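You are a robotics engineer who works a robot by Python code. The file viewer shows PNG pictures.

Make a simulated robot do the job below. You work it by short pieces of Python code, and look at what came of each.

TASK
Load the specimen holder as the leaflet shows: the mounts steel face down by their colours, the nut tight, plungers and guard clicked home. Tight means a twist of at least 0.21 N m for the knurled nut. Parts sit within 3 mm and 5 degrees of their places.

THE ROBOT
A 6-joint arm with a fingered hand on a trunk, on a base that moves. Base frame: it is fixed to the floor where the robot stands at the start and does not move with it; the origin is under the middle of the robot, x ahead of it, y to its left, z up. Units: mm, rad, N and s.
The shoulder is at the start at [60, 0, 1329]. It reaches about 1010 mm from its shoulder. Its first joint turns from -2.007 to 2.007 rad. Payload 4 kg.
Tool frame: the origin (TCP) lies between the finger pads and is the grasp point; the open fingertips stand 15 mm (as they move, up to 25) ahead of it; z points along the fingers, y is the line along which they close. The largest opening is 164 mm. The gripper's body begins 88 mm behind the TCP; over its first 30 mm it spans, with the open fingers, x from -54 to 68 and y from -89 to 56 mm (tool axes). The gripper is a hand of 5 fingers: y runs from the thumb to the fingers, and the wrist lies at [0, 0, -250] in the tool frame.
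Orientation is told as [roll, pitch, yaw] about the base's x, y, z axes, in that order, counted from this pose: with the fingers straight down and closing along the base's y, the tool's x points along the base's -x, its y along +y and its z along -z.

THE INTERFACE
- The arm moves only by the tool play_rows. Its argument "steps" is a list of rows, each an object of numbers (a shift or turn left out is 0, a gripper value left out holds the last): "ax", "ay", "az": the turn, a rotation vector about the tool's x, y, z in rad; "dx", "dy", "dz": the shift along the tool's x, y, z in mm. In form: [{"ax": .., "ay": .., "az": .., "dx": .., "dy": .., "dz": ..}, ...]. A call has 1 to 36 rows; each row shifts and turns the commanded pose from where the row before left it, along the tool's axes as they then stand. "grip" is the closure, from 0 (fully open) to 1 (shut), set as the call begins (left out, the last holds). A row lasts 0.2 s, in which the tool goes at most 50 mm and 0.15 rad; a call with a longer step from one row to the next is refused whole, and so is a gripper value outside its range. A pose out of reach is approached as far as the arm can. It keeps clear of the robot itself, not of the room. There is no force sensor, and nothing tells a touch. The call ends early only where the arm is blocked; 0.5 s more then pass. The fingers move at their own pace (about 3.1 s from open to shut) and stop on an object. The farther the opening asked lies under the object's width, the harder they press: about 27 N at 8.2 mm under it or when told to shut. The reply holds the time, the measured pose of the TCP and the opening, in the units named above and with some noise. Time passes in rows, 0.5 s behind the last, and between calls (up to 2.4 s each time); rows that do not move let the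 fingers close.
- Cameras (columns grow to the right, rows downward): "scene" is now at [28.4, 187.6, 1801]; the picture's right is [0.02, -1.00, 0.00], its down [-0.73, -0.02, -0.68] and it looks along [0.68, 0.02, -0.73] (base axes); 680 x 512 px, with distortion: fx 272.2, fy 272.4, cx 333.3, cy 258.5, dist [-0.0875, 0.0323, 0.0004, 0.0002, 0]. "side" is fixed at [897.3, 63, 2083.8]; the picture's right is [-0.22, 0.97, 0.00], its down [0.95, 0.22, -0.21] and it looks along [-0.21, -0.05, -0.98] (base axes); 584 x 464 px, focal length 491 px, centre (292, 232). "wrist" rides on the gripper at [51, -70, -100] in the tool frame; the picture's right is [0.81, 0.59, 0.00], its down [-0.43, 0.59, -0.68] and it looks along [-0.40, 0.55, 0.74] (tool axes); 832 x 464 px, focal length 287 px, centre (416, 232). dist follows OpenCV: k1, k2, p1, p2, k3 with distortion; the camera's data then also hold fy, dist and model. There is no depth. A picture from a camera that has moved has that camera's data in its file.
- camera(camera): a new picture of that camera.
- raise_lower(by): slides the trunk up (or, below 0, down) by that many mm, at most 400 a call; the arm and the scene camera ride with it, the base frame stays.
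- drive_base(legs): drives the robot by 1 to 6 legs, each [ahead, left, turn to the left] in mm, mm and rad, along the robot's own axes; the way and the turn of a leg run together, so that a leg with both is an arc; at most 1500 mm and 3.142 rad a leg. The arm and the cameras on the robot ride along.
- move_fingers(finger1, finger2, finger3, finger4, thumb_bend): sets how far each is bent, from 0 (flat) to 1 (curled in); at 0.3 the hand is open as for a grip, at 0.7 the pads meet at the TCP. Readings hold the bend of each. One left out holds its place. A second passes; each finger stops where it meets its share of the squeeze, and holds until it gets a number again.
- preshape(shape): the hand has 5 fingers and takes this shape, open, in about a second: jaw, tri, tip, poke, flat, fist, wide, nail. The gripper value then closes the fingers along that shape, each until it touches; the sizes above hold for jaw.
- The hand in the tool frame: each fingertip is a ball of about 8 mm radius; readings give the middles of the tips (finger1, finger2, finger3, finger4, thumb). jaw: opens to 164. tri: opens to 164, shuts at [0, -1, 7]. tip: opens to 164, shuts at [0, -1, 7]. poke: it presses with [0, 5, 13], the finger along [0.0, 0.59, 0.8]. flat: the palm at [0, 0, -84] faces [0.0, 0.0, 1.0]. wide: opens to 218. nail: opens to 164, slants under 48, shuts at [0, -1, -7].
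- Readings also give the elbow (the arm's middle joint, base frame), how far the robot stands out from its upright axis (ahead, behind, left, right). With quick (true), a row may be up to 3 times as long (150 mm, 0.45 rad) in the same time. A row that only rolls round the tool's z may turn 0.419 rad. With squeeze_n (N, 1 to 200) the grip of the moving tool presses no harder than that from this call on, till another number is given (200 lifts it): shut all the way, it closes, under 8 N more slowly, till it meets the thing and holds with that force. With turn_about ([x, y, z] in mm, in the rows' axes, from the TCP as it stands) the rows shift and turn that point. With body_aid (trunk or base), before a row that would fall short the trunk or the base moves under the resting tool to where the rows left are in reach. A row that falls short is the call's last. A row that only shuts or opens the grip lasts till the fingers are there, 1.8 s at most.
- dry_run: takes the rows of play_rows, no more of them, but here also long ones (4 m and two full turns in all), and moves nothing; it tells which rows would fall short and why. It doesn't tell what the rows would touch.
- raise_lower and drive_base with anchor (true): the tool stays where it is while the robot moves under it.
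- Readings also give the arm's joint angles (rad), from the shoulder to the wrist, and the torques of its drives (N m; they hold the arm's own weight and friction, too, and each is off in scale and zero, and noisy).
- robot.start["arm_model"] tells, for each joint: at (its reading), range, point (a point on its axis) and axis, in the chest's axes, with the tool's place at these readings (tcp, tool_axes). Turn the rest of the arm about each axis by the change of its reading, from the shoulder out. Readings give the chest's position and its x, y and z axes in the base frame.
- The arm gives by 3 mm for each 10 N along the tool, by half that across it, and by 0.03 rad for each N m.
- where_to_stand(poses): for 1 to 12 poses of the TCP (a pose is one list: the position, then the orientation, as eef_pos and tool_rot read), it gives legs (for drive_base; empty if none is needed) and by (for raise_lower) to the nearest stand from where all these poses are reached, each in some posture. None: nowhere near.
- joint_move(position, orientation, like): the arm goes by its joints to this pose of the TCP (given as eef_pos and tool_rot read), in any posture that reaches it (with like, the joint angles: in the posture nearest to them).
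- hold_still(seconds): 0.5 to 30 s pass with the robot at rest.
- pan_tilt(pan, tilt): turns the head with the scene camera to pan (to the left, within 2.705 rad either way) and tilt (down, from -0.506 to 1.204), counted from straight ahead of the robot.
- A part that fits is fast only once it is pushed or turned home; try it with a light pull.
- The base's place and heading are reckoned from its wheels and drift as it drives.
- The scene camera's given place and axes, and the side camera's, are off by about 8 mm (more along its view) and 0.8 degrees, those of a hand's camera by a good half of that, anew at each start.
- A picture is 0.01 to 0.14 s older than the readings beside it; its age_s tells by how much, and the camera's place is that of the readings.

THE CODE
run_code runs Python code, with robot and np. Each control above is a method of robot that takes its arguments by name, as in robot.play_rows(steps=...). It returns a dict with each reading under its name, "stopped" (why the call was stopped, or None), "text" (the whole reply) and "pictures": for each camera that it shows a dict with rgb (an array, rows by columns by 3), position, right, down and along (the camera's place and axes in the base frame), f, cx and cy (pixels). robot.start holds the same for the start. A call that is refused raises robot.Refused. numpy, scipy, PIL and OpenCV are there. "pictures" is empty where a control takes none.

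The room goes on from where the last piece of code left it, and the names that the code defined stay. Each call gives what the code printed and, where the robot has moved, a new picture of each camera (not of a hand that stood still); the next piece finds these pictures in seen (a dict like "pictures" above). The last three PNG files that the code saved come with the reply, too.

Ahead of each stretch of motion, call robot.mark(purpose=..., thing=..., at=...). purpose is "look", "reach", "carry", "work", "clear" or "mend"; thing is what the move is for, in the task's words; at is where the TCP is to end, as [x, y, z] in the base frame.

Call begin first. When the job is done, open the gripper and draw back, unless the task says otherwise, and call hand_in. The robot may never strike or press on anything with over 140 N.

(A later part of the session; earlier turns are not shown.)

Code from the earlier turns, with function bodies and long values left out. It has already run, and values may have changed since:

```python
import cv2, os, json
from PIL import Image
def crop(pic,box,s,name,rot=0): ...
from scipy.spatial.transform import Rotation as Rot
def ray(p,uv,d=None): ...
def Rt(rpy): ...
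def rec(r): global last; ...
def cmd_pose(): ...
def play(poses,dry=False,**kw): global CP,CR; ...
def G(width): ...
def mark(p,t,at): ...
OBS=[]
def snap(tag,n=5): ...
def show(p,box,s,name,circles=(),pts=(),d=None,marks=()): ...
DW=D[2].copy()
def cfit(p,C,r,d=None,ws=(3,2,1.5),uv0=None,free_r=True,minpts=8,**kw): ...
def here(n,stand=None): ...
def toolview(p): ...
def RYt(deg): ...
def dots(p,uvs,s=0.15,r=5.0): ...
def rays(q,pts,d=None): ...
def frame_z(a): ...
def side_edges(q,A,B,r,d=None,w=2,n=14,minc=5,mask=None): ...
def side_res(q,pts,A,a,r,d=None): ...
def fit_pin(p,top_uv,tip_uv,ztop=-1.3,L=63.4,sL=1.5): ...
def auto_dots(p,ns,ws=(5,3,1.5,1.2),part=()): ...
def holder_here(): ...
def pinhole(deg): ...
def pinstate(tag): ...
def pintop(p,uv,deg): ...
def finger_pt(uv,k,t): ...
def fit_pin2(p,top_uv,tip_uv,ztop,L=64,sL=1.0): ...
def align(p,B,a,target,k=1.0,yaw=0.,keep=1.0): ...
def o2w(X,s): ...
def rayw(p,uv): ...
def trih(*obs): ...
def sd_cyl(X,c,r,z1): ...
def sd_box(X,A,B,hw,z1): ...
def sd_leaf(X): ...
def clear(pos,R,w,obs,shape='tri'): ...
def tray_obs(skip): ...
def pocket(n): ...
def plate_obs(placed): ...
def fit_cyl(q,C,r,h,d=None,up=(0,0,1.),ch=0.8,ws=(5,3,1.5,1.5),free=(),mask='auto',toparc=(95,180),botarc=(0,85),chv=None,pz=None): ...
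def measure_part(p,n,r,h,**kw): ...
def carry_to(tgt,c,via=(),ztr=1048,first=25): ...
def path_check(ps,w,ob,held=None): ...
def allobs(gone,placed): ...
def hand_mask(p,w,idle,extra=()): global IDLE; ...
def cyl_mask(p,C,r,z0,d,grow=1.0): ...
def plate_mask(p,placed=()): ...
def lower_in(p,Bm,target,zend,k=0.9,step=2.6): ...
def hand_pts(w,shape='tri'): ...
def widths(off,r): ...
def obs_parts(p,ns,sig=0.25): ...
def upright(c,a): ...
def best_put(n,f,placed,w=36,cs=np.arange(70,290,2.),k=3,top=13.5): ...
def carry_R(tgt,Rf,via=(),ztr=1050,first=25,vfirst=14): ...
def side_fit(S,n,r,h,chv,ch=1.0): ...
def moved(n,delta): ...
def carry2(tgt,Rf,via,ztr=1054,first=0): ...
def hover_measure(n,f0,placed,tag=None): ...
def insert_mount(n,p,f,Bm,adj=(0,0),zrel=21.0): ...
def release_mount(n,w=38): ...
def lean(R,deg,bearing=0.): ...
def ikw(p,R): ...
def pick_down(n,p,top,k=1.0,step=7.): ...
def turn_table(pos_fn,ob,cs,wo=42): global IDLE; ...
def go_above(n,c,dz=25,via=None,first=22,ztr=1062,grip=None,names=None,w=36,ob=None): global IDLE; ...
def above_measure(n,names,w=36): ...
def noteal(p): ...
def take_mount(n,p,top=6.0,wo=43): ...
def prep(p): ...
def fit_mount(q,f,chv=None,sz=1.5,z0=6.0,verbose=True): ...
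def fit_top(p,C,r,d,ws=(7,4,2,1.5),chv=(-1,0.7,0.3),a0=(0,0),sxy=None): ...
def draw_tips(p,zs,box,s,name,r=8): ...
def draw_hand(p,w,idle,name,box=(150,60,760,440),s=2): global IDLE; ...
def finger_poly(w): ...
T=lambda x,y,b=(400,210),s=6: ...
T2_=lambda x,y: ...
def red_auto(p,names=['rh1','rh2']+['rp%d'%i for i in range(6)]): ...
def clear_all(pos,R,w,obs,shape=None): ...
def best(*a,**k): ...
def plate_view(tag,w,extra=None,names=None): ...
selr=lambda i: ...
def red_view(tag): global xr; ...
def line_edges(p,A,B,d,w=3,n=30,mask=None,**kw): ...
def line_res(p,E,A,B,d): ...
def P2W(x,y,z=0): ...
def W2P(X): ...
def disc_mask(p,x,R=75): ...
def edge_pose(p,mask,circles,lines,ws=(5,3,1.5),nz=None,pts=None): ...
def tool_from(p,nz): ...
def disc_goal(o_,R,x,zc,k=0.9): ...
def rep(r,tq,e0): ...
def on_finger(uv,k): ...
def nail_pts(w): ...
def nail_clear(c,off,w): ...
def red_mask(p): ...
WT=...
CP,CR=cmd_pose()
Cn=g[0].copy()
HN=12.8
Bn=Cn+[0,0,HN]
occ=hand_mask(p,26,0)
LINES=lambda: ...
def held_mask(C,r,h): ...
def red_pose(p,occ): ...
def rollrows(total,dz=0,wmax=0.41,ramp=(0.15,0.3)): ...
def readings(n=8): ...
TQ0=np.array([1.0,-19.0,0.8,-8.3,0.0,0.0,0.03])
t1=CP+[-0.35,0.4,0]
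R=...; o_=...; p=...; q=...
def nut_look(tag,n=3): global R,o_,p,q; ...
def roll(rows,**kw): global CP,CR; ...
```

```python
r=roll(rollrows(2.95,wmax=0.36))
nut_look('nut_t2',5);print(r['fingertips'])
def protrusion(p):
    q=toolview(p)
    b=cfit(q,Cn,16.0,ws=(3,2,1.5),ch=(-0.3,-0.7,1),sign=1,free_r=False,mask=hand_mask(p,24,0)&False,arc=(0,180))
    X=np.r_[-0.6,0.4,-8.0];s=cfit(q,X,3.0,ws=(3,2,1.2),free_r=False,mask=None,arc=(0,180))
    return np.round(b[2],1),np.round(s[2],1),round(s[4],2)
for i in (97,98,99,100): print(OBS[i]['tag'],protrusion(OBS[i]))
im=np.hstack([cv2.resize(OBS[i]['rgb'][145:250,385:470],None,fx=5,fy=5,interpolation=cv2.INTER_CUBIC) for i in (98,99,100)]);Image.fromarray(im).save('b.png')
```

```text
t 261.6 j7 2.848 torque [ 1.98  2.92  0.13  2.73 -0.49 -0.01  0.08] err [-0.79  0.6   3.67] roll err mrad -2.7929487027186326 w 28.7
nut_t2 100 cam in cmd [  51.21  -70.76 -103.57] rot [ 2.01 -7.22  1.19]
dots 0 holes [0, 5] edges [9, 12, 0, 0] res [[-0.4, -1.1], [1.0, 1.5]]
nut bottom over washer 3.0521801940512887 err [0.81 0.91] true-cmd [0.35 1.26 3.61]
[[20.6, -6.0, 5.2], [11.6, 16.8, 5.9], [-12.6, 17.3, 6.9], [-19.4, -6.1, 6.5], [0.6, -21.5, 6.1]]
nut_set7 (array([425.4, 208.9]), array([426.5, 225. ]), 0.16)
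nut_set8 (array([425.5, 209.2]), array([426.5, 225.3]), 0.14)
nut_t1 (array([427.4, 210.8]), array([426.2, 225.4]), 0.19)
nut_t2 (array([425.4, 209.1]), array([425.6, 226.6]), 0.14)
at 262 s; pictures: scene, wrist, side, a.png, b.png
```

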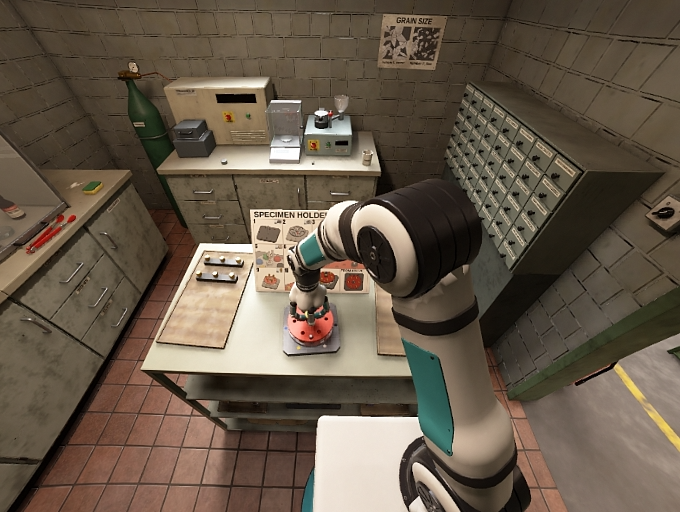

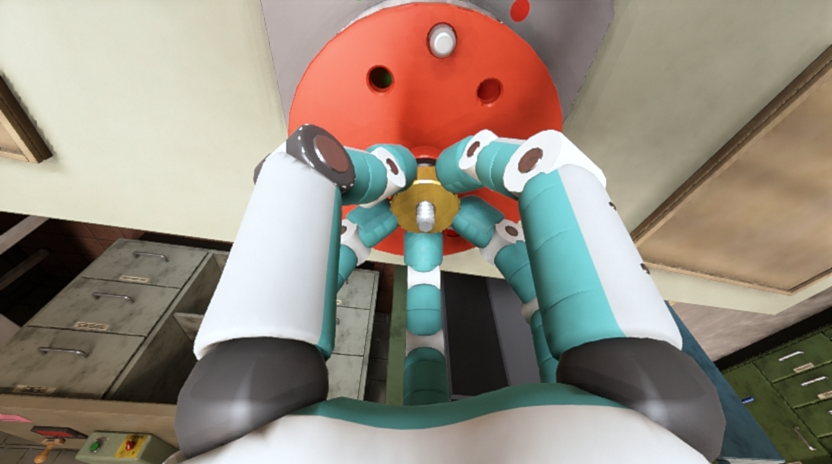

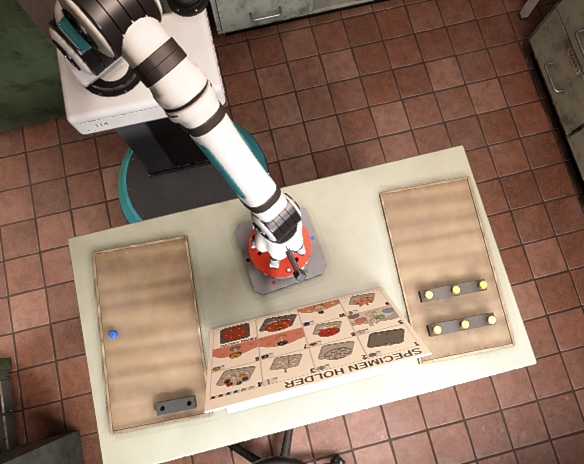

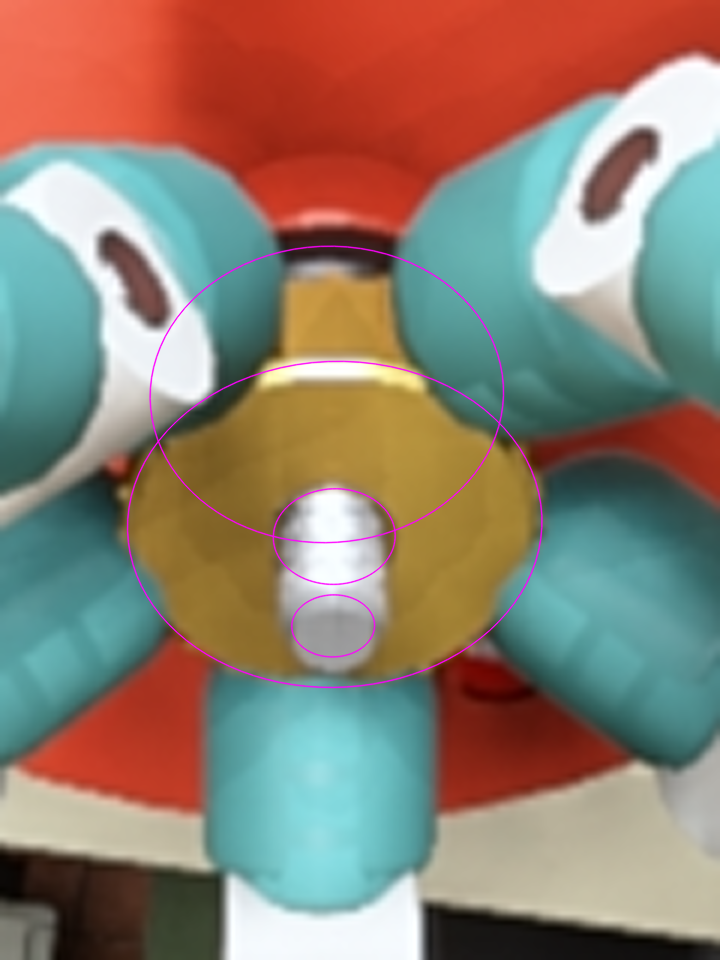

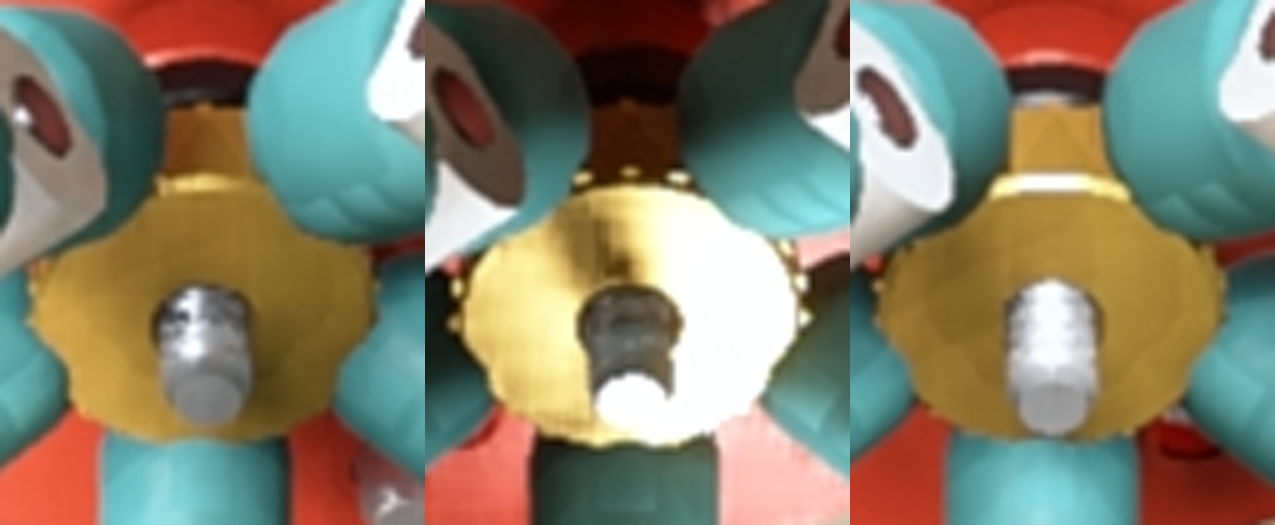

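```python
r=roll([dict(az=0.)]+rollrows(-5.7,ramp=(0.25,)),grip=G(41))
p=snap('nut_free1');occ41=hand_mask(p,41,0);o_,R=red_pose(p,occ41|held_mask([0,0,1.5],17,13));print('true-cmd',o_-CP,'axis err',(here('stud')-o_)[:2])
def nut_height(p,z0):
    d=DW+p['nz'];C=np.r_[here('stud')[:2],z0];p['occ']=hand_mask(p,last['grip_width']-2,0)
    g=fit_cyl(p,C,16.0,HN,d=d,ch=0.5,ws=(3,2,1.5),chv=(-0.3,-0.7,1),mask=p['occ']|p['teal'])
    c,v=ray(p,g['uv'],d);t=np.linalg.lstsq(v[:2,None],C[:2]-c[:2],rcond=None)[0][0];print('nut top',c+v*t-[*C[:2],0],g['n'],round(g['e'],2));return g
g=nut_height(p,998)
show(p,(370,130,490,270),7,'a.png',g['circles']+[(here('stud'),3),(WT-[0,0,1.3],14.9),(WT-[0,0,8],14.9)],d=DW+p['nz']);crop(p,(370,130,490,270),7,'b.png')
```

```text
t 266.1 j7 -2.841 torque [ 0.48  0.31  0.24  0.68  0.01 -0.07  0.  ] err [ 0.81  1.   -0.03] roll err mrad -0.6061433947318005 w 43.0
nut_free1 101 cam in cmd [ 50.24 -70.07 -99.67] rot [-2.39  0.2   0.77]
dots 0 holes [5] edges [20, 1, 0, 22] res [[-0.1, 0.5]]
true-cmd [ 1.01  0.8  -1.13] axis err [-0.91  1.11]
nut top [ -0.02   0.13 999.04] [30, 38, 11] 0.31
at 266 s; pictures: scene, wrist, side, a.png, b.png
```

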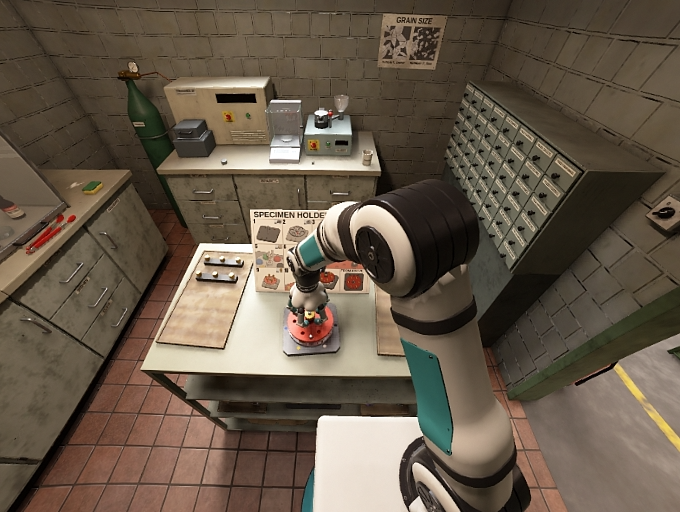

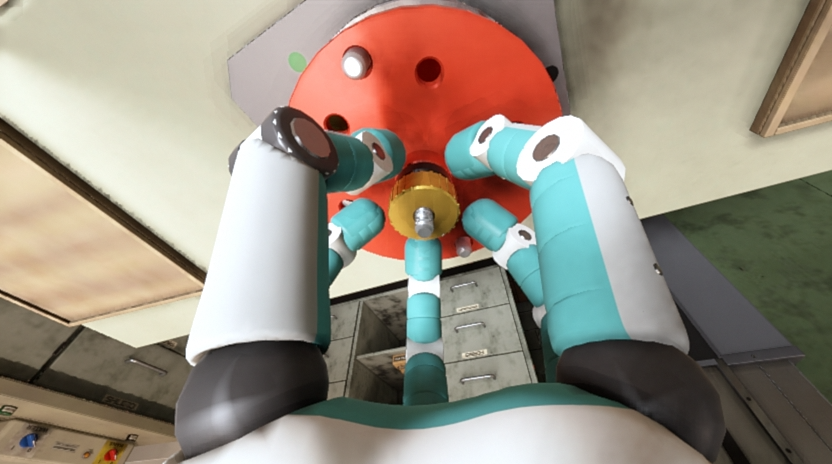

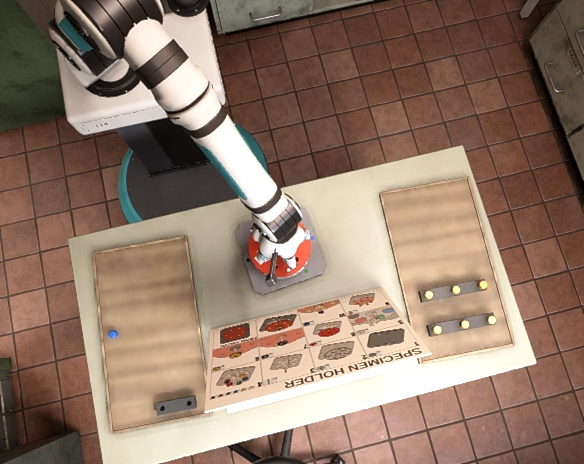

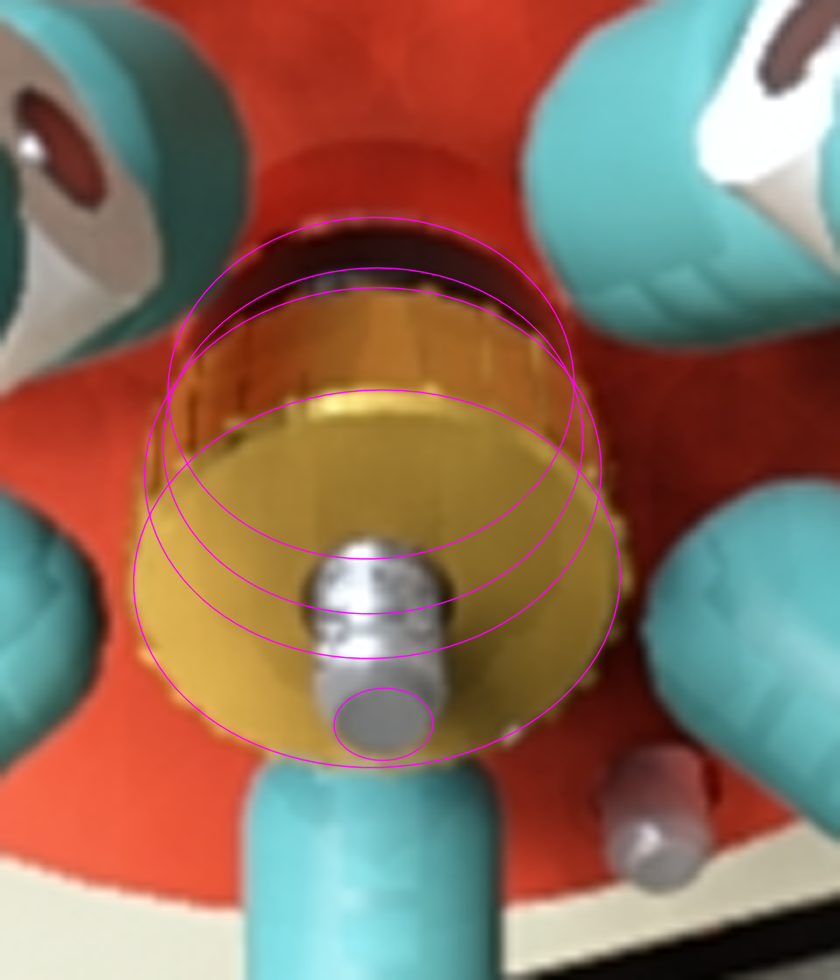

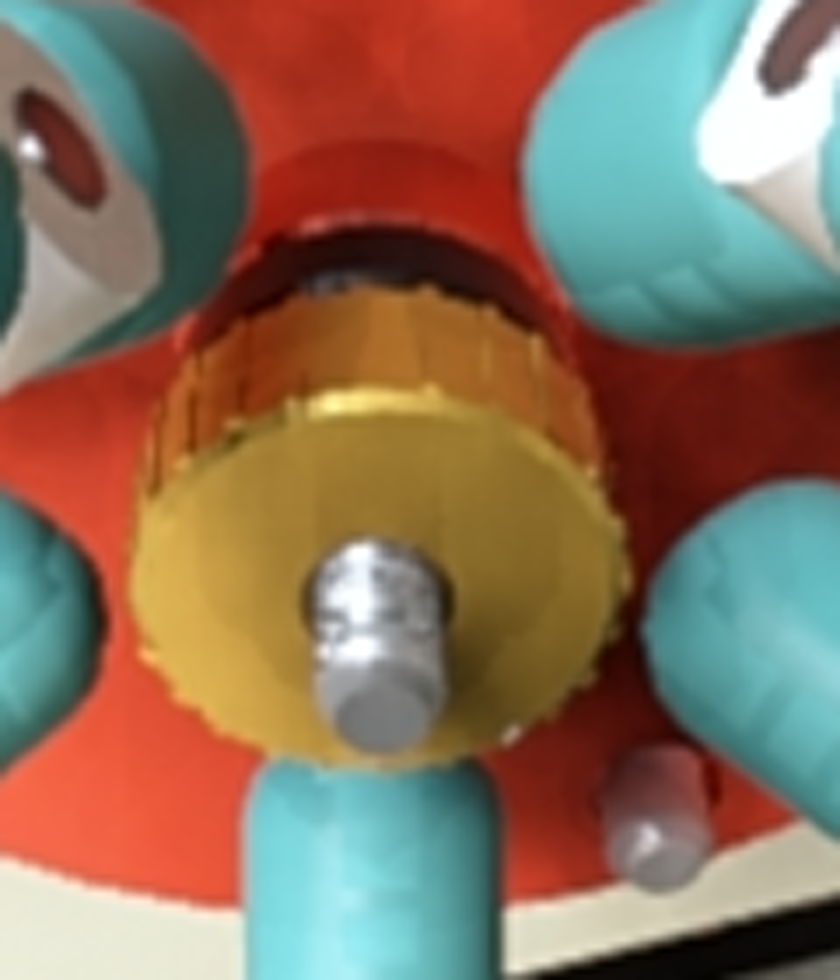

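```python
sh=CR.T@np.array([-0.6,0.7,1.0])
r=roll([dict(dx=float(sh[0]),dy=float(sh[1]),dz=float(sh[2])),dict(az=0.),dict(az=0.),dict(dz=1.5)]+rollrows(3.0,wmax=0.38),grip=G(18))
nut_look('nut_t3',4)
if abs(r['joint torques'][6]-TQ0[6])<0.18:
    r=roll(rollrows(2.7,wmax=0.38));nut_look('nut_t4',4)
im=np.hstack([cv2.resize(OBS[i]['rgb'][145:250,385:470],None,fx=5,fy=5,interpolation=cv2.INTER_CUBIC) for i in (100,-2,-1)]);Image.fromarray(im).save('b.png')
```

```text
t 269.4 j7 0.147 torque [-0.38 -1.98  0.42 -0.62  0.24  0.11 -0.01] err [0.51 0.2  0.57] roll err mrad 1.3948555698874228 w 27.1
nut_t3 102 cam in cmd [  50.38  -67.59 -101.27] rot [ 0.84  0.73 -2.59]
dots 0 holes [2] edges [14, 17, 10, 0] res [[-0.4, 0.1]]
nut bottom over washer -1.2675748244480474 err [-0.9  -0.44] true-cmd [ 0.62  1.75 -0.2 ]
t 271.6 j7 2.862 torque [ 1.85 -1.52  0.1  -2.14 -0.21 -0.44 -0.01] err [-0.99  1.   -0.93] roll err mrad -2.7874359085505964 w 27.3
nut_t4 103 cam in cmd [ 51.91 -70.13 -99.77] rot [-6.99 -5.05  4.57]
dots 0 holes [0, 5] edges [8, 17, 0, 0] res [[0.0, 0.1], [-0.4, -0.2]]
nut bottom over washer -1.2144288617586199 err [0.94 0.88] true-cmd [ 0.81  0.76 -0.16]
at 272 s; pictures: scene, wrist, side, a.png, b.png
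```

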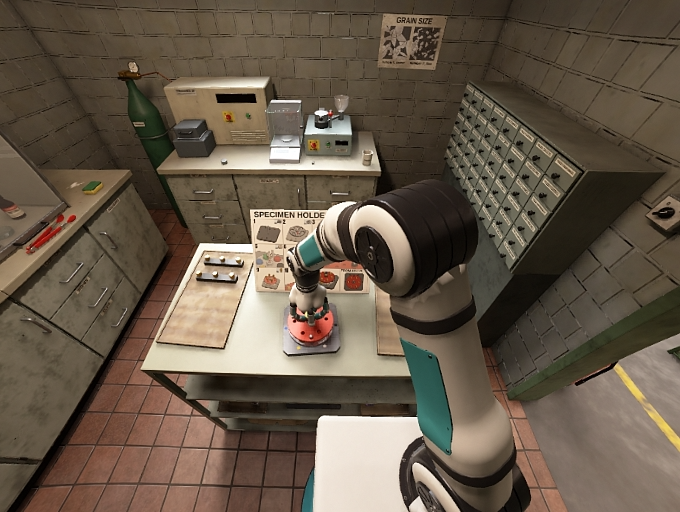

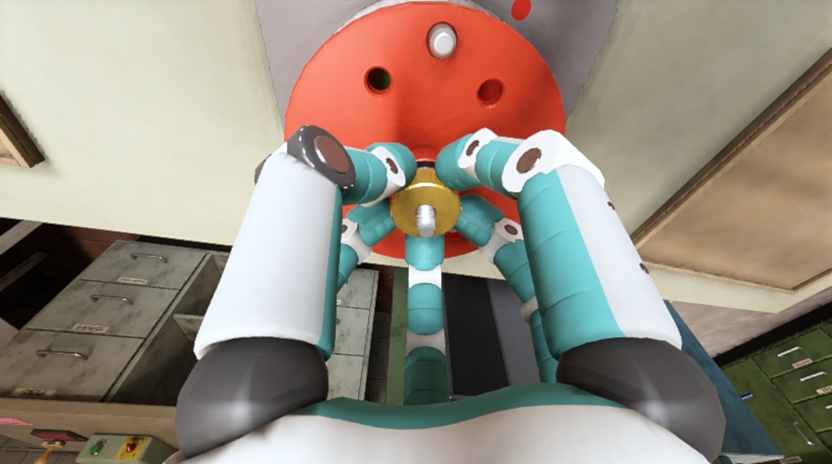

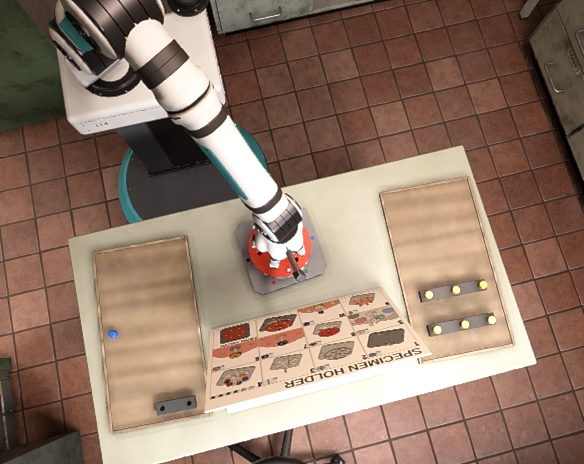

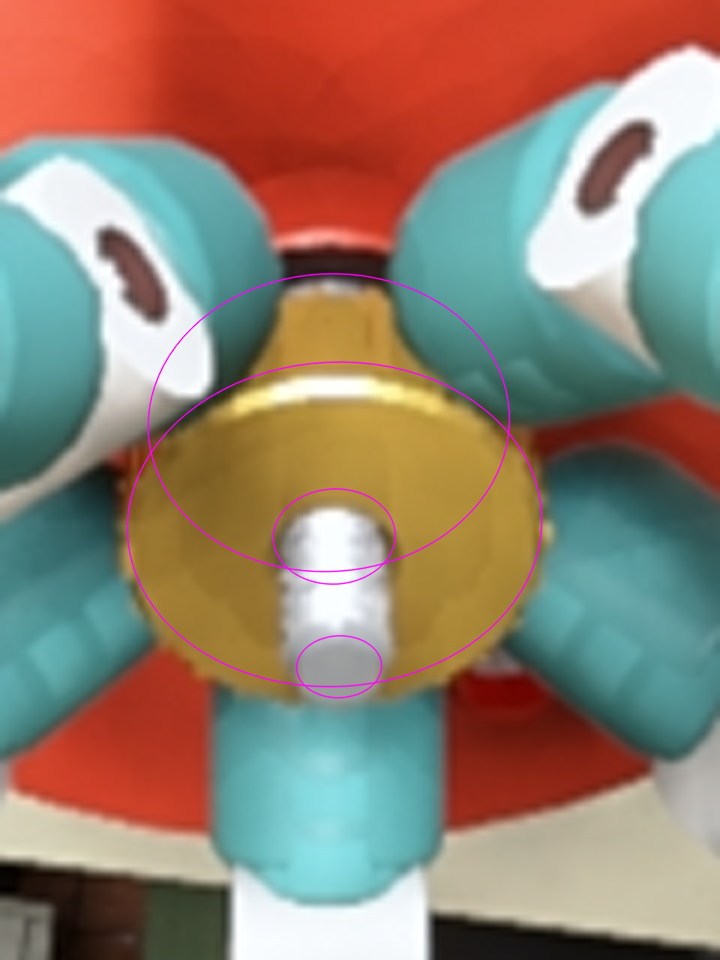

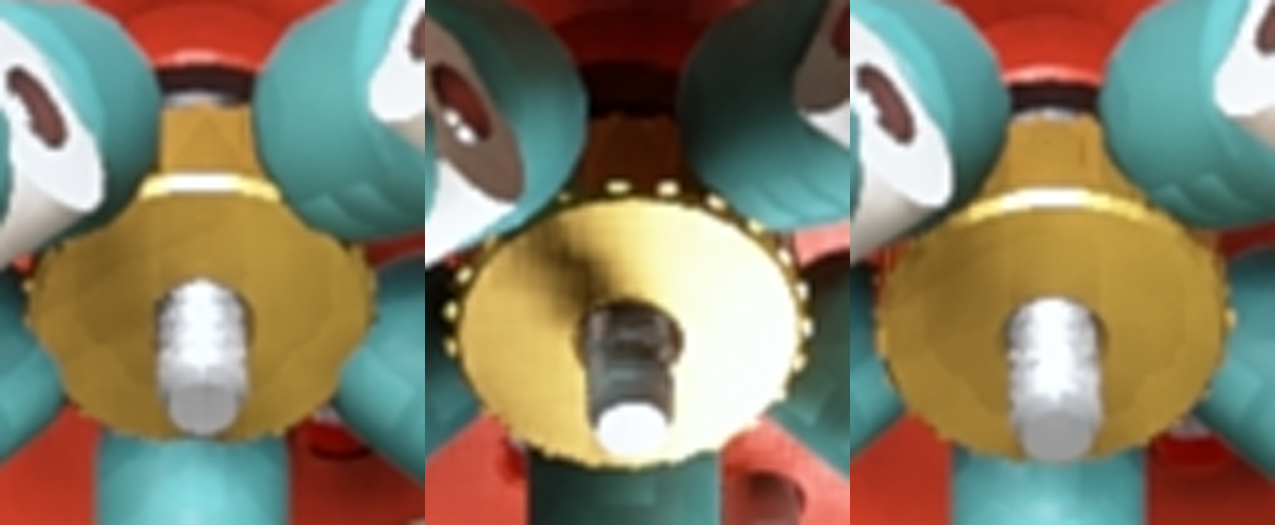

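```python
r=roll([dict(az=0.)]+rollrows(-5.7,ramp=(0.25,)),grip=G(41))
p=snap('nut_free2');o_,R=red_pose(p,occ41|held_mask([0,0,1.5],17,13));print('true-cmd',o_-CP,'axis err',(here('stud')-o_)[:2]);g=nut_height(p,998);crop(p,(370,130,490,270),7,'c.png')
r=roll([dict(az=0.),dict(az=0.),dict(dz=2.0)]+rollrows(3.0,wmax=0.36),grip=G(18))
nut_look('nut_t5',4);left=2.7
while left>0.1 and abs(r['joint torques'][6]-TQ0[6])<0.16:
    r=roll(rollrows(0.9,wmax=0.25,ramp=(0.2,)));left-=0.9;nut_look('nut_t6',4)
im=np.hstack([cv2.resize(OBS[i]['rgb'][145:250,385:470],None,fx=5,fy=5,interpolation=cv2.INTER_CUBIC) for i in (-3,-2,-1)]);Image.fromarray(im).save('b.png')
```

```text
t 276.6 j7 -2.854 torque [ 0.49 -1.24 -0.07  0.91 -0.03 -0.05 -0.05] err [ 1.21 -1.1  -0.23] roll err mrad 0.40135503473880313 w 42.2
nut_free2 104 cam in cmd [ 51.6  -69.97 -98.87] rot [-3.71 -6.26 -1.71]
dots 0 holes [5] edges [21, 0, 0, 22] res [[0.3, 0.3]]
true-cmd [ 1.63 -0.58 -0.94] axis err [-0.93  1.8 ]
nut top [ -0.01   0.08 998.72] [26, 36, 11] 0.35
t 280.2 j7 0.157 torque [ 4.14 -0.29  0.2   1.93 -0.91  0.55  0.04] err [-0.59  1.8  -0.23] roll err mrad -2.6061436321584384 w 27.2
nut_t5 105 cam in cmd [ 51.06 -68.33 -99.57] rot [-1.39 -3.19  1.72]
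dots 0 holes [2, 3] edges [17, 13, 12, 0] res [[-0.2, -0.2], [-0.5, 0.4]]
nut bottom over washer -3.7726650968539843 err [ 0.36 -0.79] true-cmd [-0.7   2.1  -0.71]
t 281.6 j7 1.054 torque [ 2.72  0.15  0.39  3.07 -0.47  1.01  0.05] err [ 0.41  2.5  -0.73] roll err mrad -2.6026329903964864 w 27.1
nut_t6 106 cam in cmd [  52.46  -68.08 -100.37] rot [0.37 2.34 2.37]
dots 1 holes [1, 2] edges [0, 10, 19, 5] res [[0.1, -0.1], [0.0, 0.1], [-0.8, 0.9]]
nut bottom over washer -4.586558345193339 err [-0.69 -0.69] true-cmd [ 0.87  2.69 -1.51]
t 283.1 j7 1.95 torque [ 1.07 -1.09 -0.25  1.73 -0.05  0.64  0.01] err [ 1.41  1.6  -1.43] roll err mrad -0.6001425865393021 w 26.9
nut_t6 107 cam in cmd [  51.94  -68.72 -100.67] rot [4.87 1.37 0.09]
dots 0 holes [0] edges [0, 20, 2, 19] res [[-0.1, 0.7]]
nut bottom over washer -3.710544931267691 err [-1.24  1.31] true-cmd [ 2.27  0.76 -0.64]
t 285.3 j7 2.85 torque [-0.47 -4.75  0.4  -1.08  0.24  0.45  0.06] err [ 1.61  0.1  -1.63] roll err mrad 1.2100479639527848 w 27.0
nut_t6 108 cam in cmd [ 52.94 -71.26 -99.77] rot [-0.57 -5.56 -2.29]
dots 0 holes [0, 5] edges [5, 18, 0, 0] res [[0.1, 0.0], [-0.5, -0.1]]
nut bottom over washer -3.0346361618193214 err [-0.86  1.37] true-cmd [2.58 0.19 0.03]
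at 285 s; pictures: scene, wrist, side, c.png, a.png, b.png
```

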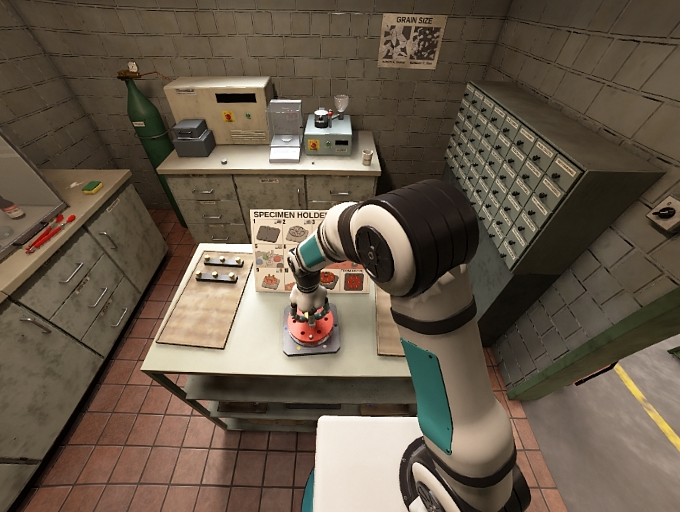

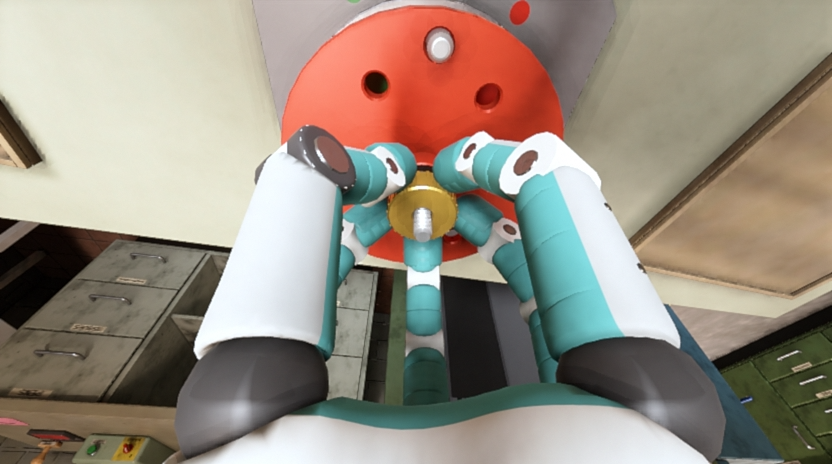

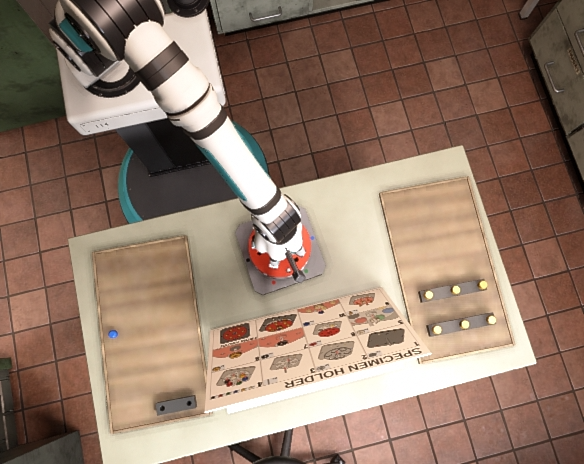

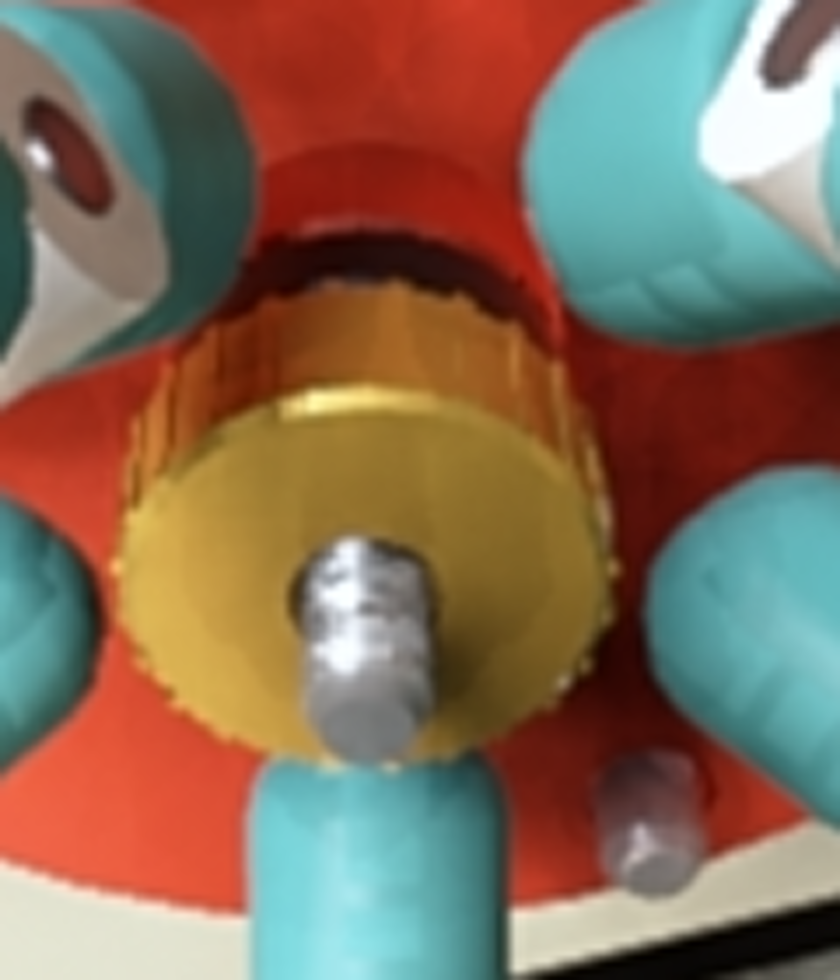

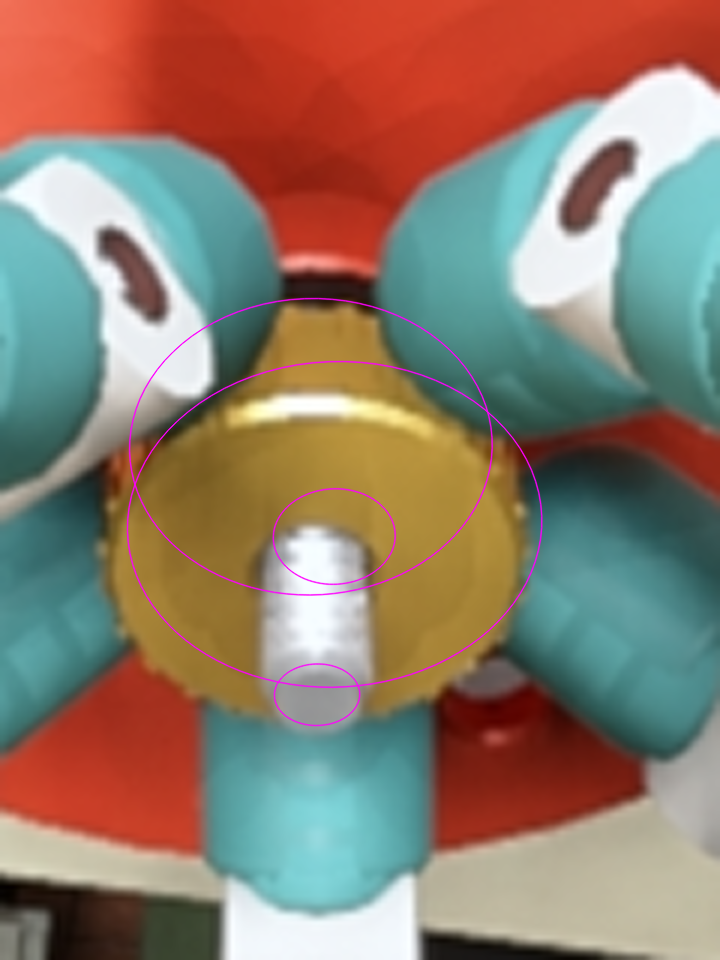

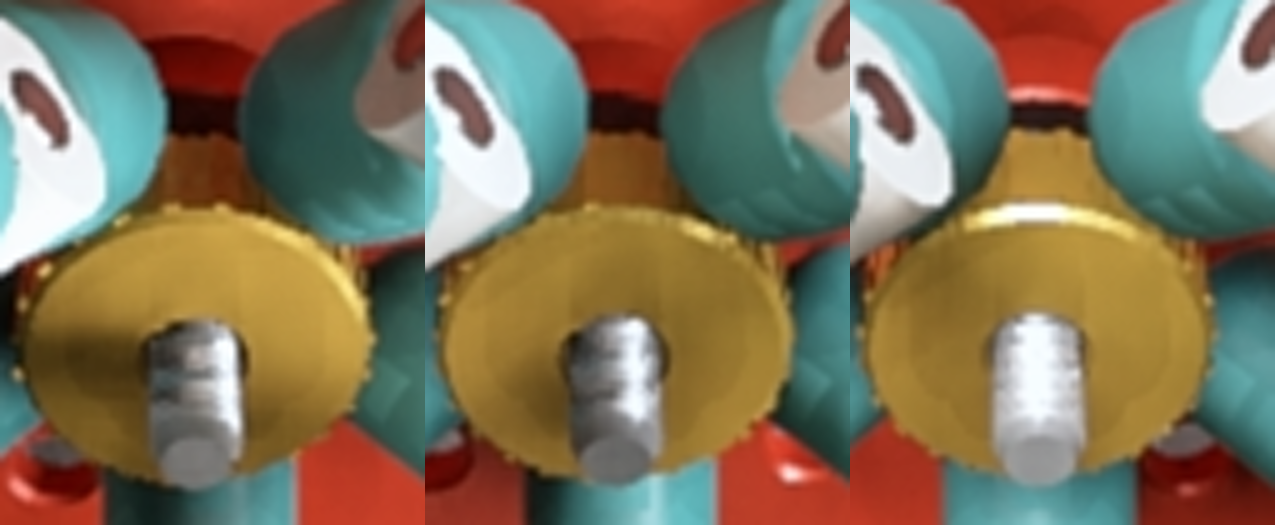

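```python
r=roll([dict(az=0.),dict(dz=-3.0)]+rollrows(-5.7,ramp=(0.25,)),grip=G(41))
p=snap('nut_free3');o_,R=red_pose(p,occ41|held_mask([0,0,1.5],17,13));print('true-cmd',o_-CP,'axis err',(here('stud')-o_)[:2],'TCP z',o_[2]);g=nut_height(p,997.3)
im=np.hstack([cv2.resize(OBS[i]['rgb'][145:250,385:470],None,fx=5,fy=5,interpolation=cv2.INTER_CUBIC) for i in (101,104,-1)]);Image.fromarray(im).save('b.png')
ft=np.array(r['fingertips']);print(ft.mean(0))
```

```text
t 290.6 j7 -2.836 torque [ 0.53 -0.5   0.11 -0.06  0.01 -0.04  0.07] err [-1.09 -0.1   0.17] roll err mrad -1.6076425108817267 w 42.0
nut_free3 109 cam in cmd [  51.44  -71.94 -100.87] rot [-3.19  0.47  0.66]
dots 0 holes [] edges [21, 2, 0, 21] res []
true-cmd [ 0.85  0.26 -0.27] axis err [-0.15  0.96] TCP z 999.8629248255457
nut top [ -0.02   0.17 997.11] [24, 21, 17] 0.25
[-0.18 -0.    5.98]
at 291 s; pictures: scene, wrist, side, b.png
```

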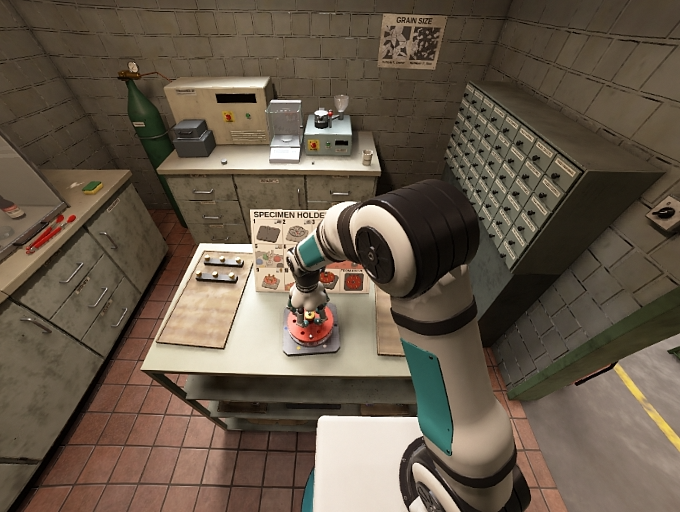

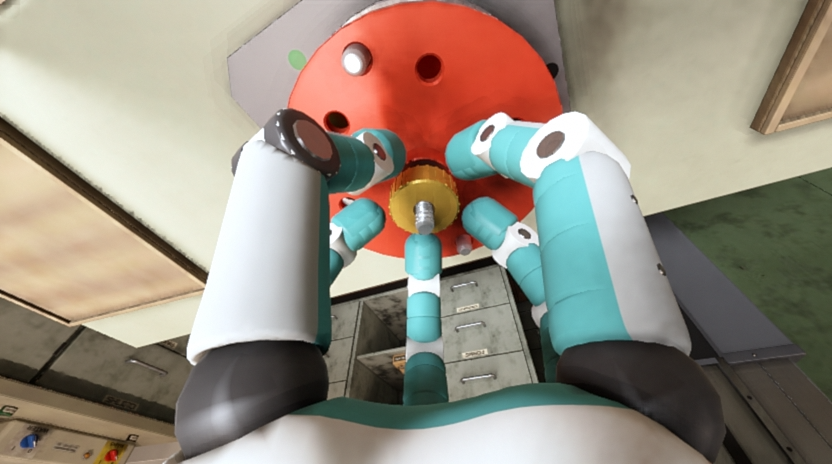

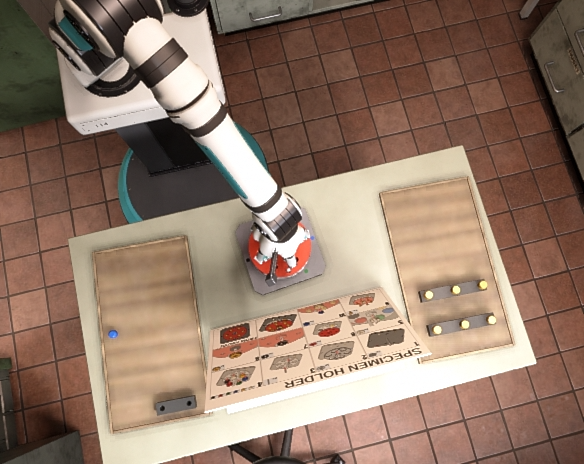

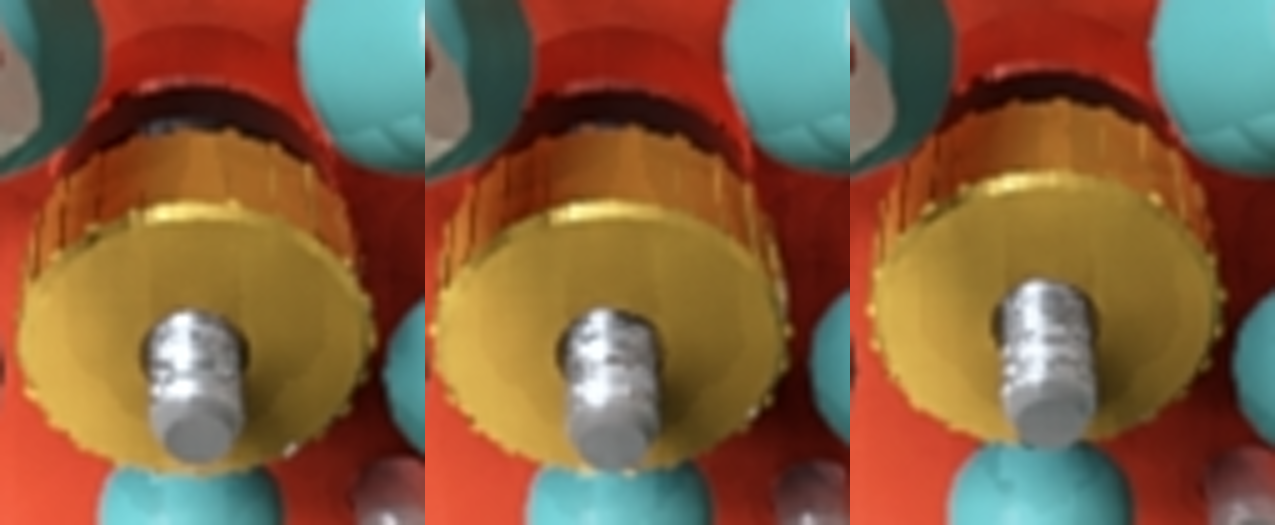

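```python
sh=CR.T@np.array([-0.1,0.8,-0.5])
r=roll([dict(dx=float(sh[0]),dy=float(sh[1]),dz=float(sh[2])),dict(az=0.),dict(az=0.)]+rollrows(0.9,wmax=0.25,ramp=(0.2,)),grip=G(18));left=4.8
pics=[snap('nut_u0',3)]
while left>0.1 and abs(r['joint torques'][6]-TQ0[6])<0.15:
    r=roll(rollrows(0.8,wmax=0.22,ramp=(0.2,)));left-=0.8;pics.append(snap('nut_u',3))
print(left,r['fingertips'],r['bend'])
im=np.hstack([cv2.resize(v['rgb'][145:250,385:470],None,fx=5,fy=5,interpolation=cv2.INTER_CUBIC) for v in pics[-3:]]);Image.fromarray(im).save('b.png')
```

```text
t 293.7 j7 -1.944 torque [ 2.59 -3.52  0.35 -0.32 -0.41  0.38 -0.02] err [0.41 0.   0.07] roll err mrad 0.39385562552329645 w 27.9
nut_u0 110 cam in cmd [ 50.52 -69.91 -99.97] rot [-2.78  0.01 -2.58]
t 294.9 j7 -1.145 torque [ 1.24 -2.6  -0.36  0.94 -0.47  0.81  0.01] err [ 0.61  0.1  -0.03] roll err mrad 1.3938561506651765 w 27.8
nut_u 111 cam in cmd [  50.59  -70.51 -100.47] rot [ 0.07 -0.83 -0.01]
t 296.6 j7 -0.344 torque [ 0.3  -4.66 -0.24 -1.6  -0.09  0.25  0.01] err [-0.59  0.3   0.37] roll err mrad 1.3988527821813839 w 27.6
nut_u 112 cam in cmd [  49.9   -69.   -100.27] rot [ 4.11 -2.87 -0.9 ]
t 298.0 j7 0.449 torque [ 0.91 -4.62  0.32 -2.27  0.19  0.12 -0.06] err [-0.29  0.2   0.27] roll err mrad 4.394854319890685 w 26.9
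nut_u 113 cam in cmd [  49.89  -69.   -100.57] rot [ 3.11 -1.65 -2.98]
t 299.1 j7 1.25 torque [ 0.14 -3.53 -0.25 -2.45  0.24 -0.2   0.01] err [-0.29 -0.2  -0.03] roll err mrad 4.389848827572006 w 26.9
nut_u 114 cam in cmd [  50.25  -67.62 -100.17] rot [ 3.15 -8.9  -5.5 ]
t 300.2 j7 2.054 torque [ 0.01 -5.42  0.01 -2.91  0.04 -0.32  0.02] err [ 0.01 -0.7  -1.43] roll err mrad 3.39485473655762 w 26.9
nut_u 115 cam in cmd [ 51.11 -69.85 -98.87] rot [-2.99 -3.87 -3.52]
t 301.3 j7 2.857 torque [-0.19 -4.43  0.22 -3.2   0.25 -0.51  0.04] err [-0.59 -1.   -1.23] roll err mrad 2.207047130620858 w 26.9
nut_u 116 cam in cmd [ 51.52 -70.75 -99.77] rot [-2.37 -1.12 -2.46]
2.220446049250313e-16 [[20.1, -6.6, 6.2], [11.6, 15.7, 6.5], [-12.4, 16.2, 6.1], [-20.3, -6.7, 5.9], [-0.3, -21.1, 7.2]] [0.64, 0.64, 0.64, 0.64, 0.63]
at 301 s; pictures: scene, wrist, side, b.png
```

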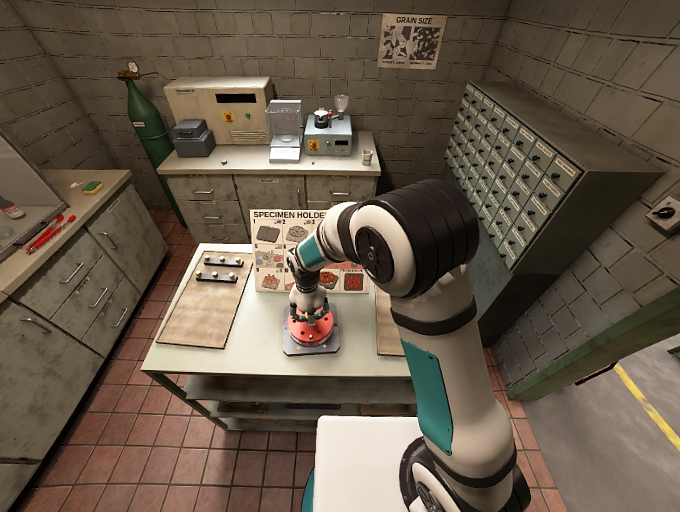

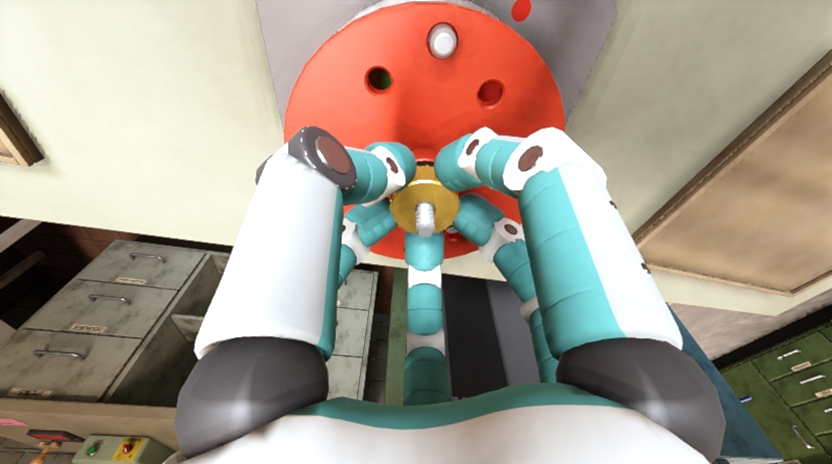

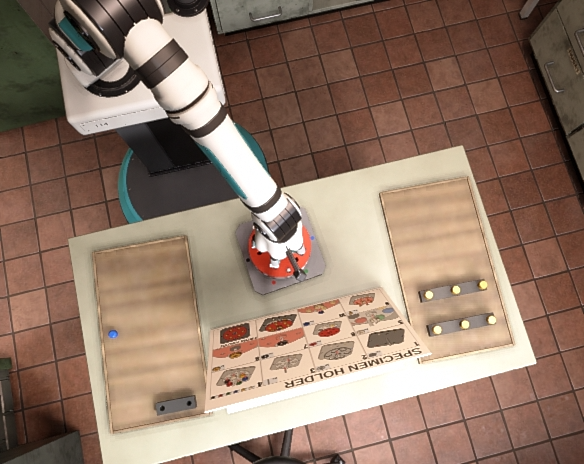

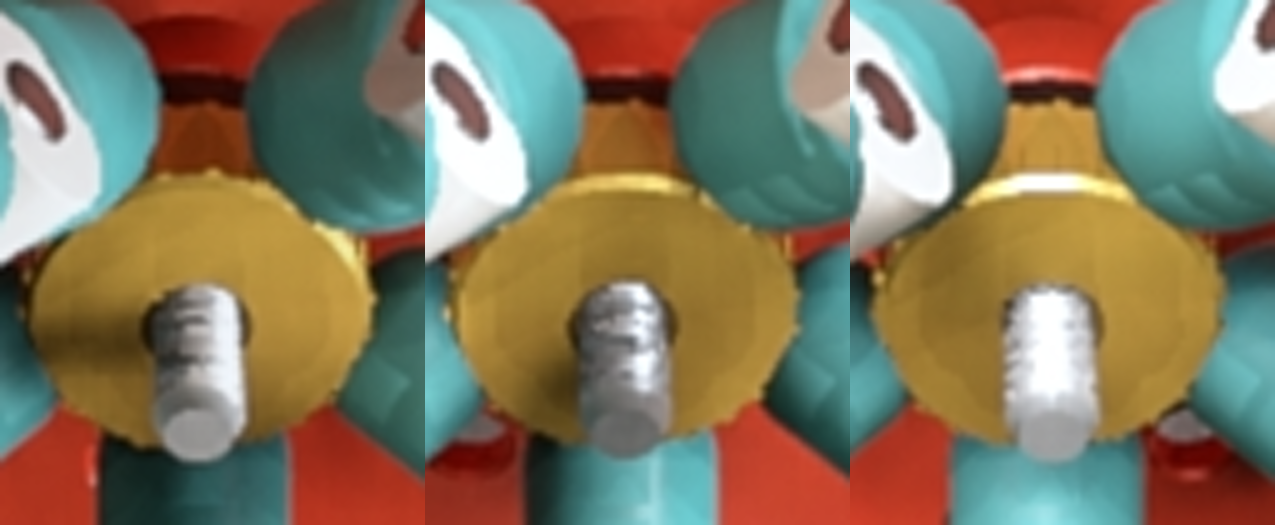

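```python
def protr(v,C0,show_=None):
    q=toolview(v);q['occ']=np.zeros((464,832),bool);prep(q)
    # stud: silhouette of its far end; nut: far arc of its top edge and the near bore edge
    best=None
    for z in (-12,-10,-8):
        g=fit_cyl(q,np.r_[C0[:2],z],3.95,10,up=(0,0,-1),ch=1.0,ws=(3,2,1.2),toparc=(80,180),botarc=(0,0),mask=None)
        if best is None or g['e']<best['e']: best=g
    b=cfit(q,C0,4.75,ws=(3,2,1.2),free_r=False,mask=None,arc=(0,105))
    return np.array(best['uv']),np.array(b[2]),best['e'],b[4]
for i,C0 in [(98,Cn),(100,Cn),(103,[-0.8,0.6,2.2]),(108,[-2,0,0]),(116,[-0.8,0.6,3.5])]+[(j,[-0.8,0.6,3.5]) for j in range(110,116)]:
    s,b,e1,e2=protr(OBS[i],np.array(C0,float));print(i,OBS[i]['tag'],s,b,'d',round(s[1]-b[1],2),round(e1,2),round(e2,2))
im=np.hstack([cv2.resize(OBS[i]['rgb'][150:250,400:450],None,fx=7,fy=7,interpolation=cv2.INTER_CUBIC) for i in (100,103,108,116)]);Image.fromarray(im).save('a.png')
im=np.hstack([cv2.resize(OBS[i]['rgb'][150:250,405:445],None,fx=5,fy=5,interpolation=cv2.INTER_CUBIC) for i in range(110,117)]);Image.fromarray((255*(im/255.)**0.7).astype(np.uint8)).save('b.png')
```

```text
98 nut_set8 [426.65 228.64] [425.63 209.76] d 18.88 0.32 0.55
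100 nut_t2 [426.14 233.05] [424.19 210.05] d 22.99 0.17 0.38
103 nut_t4 [426.41 231.85] [424.53 213.29] d 18.56 0.2 0.32
108 nut_t6 [422.99 235.53] [420.91 217.42] d 18.11 0.08 0.39
116 nut_u [425.54 231.91] [423.98 211.61] d 20.3 0.25 0.36
110 nut_u0 [425.77 232.  ] [425.79 211.05] d 20.96 0.15 0.29
111 nut_u [426.04 232.38] [424.53 211.02] d 21.36 0.13 0.16
112 nut_u [425.98 231.97] [425.39 210.18] d 21.8 0.12 0.16
113 nut_u [424.97 231.71] [425.28 210.02] d 21.69 0.1 0.2
114 nut_u [425.03 231.95] [423.39 210.2 ] d 21.75 0.19 0.4
115 nut_u [425.29 231.71] [423.56 210.1 ] d 21.61 0.12 0.35
at 301 s; pictures: a.png, b.png
```

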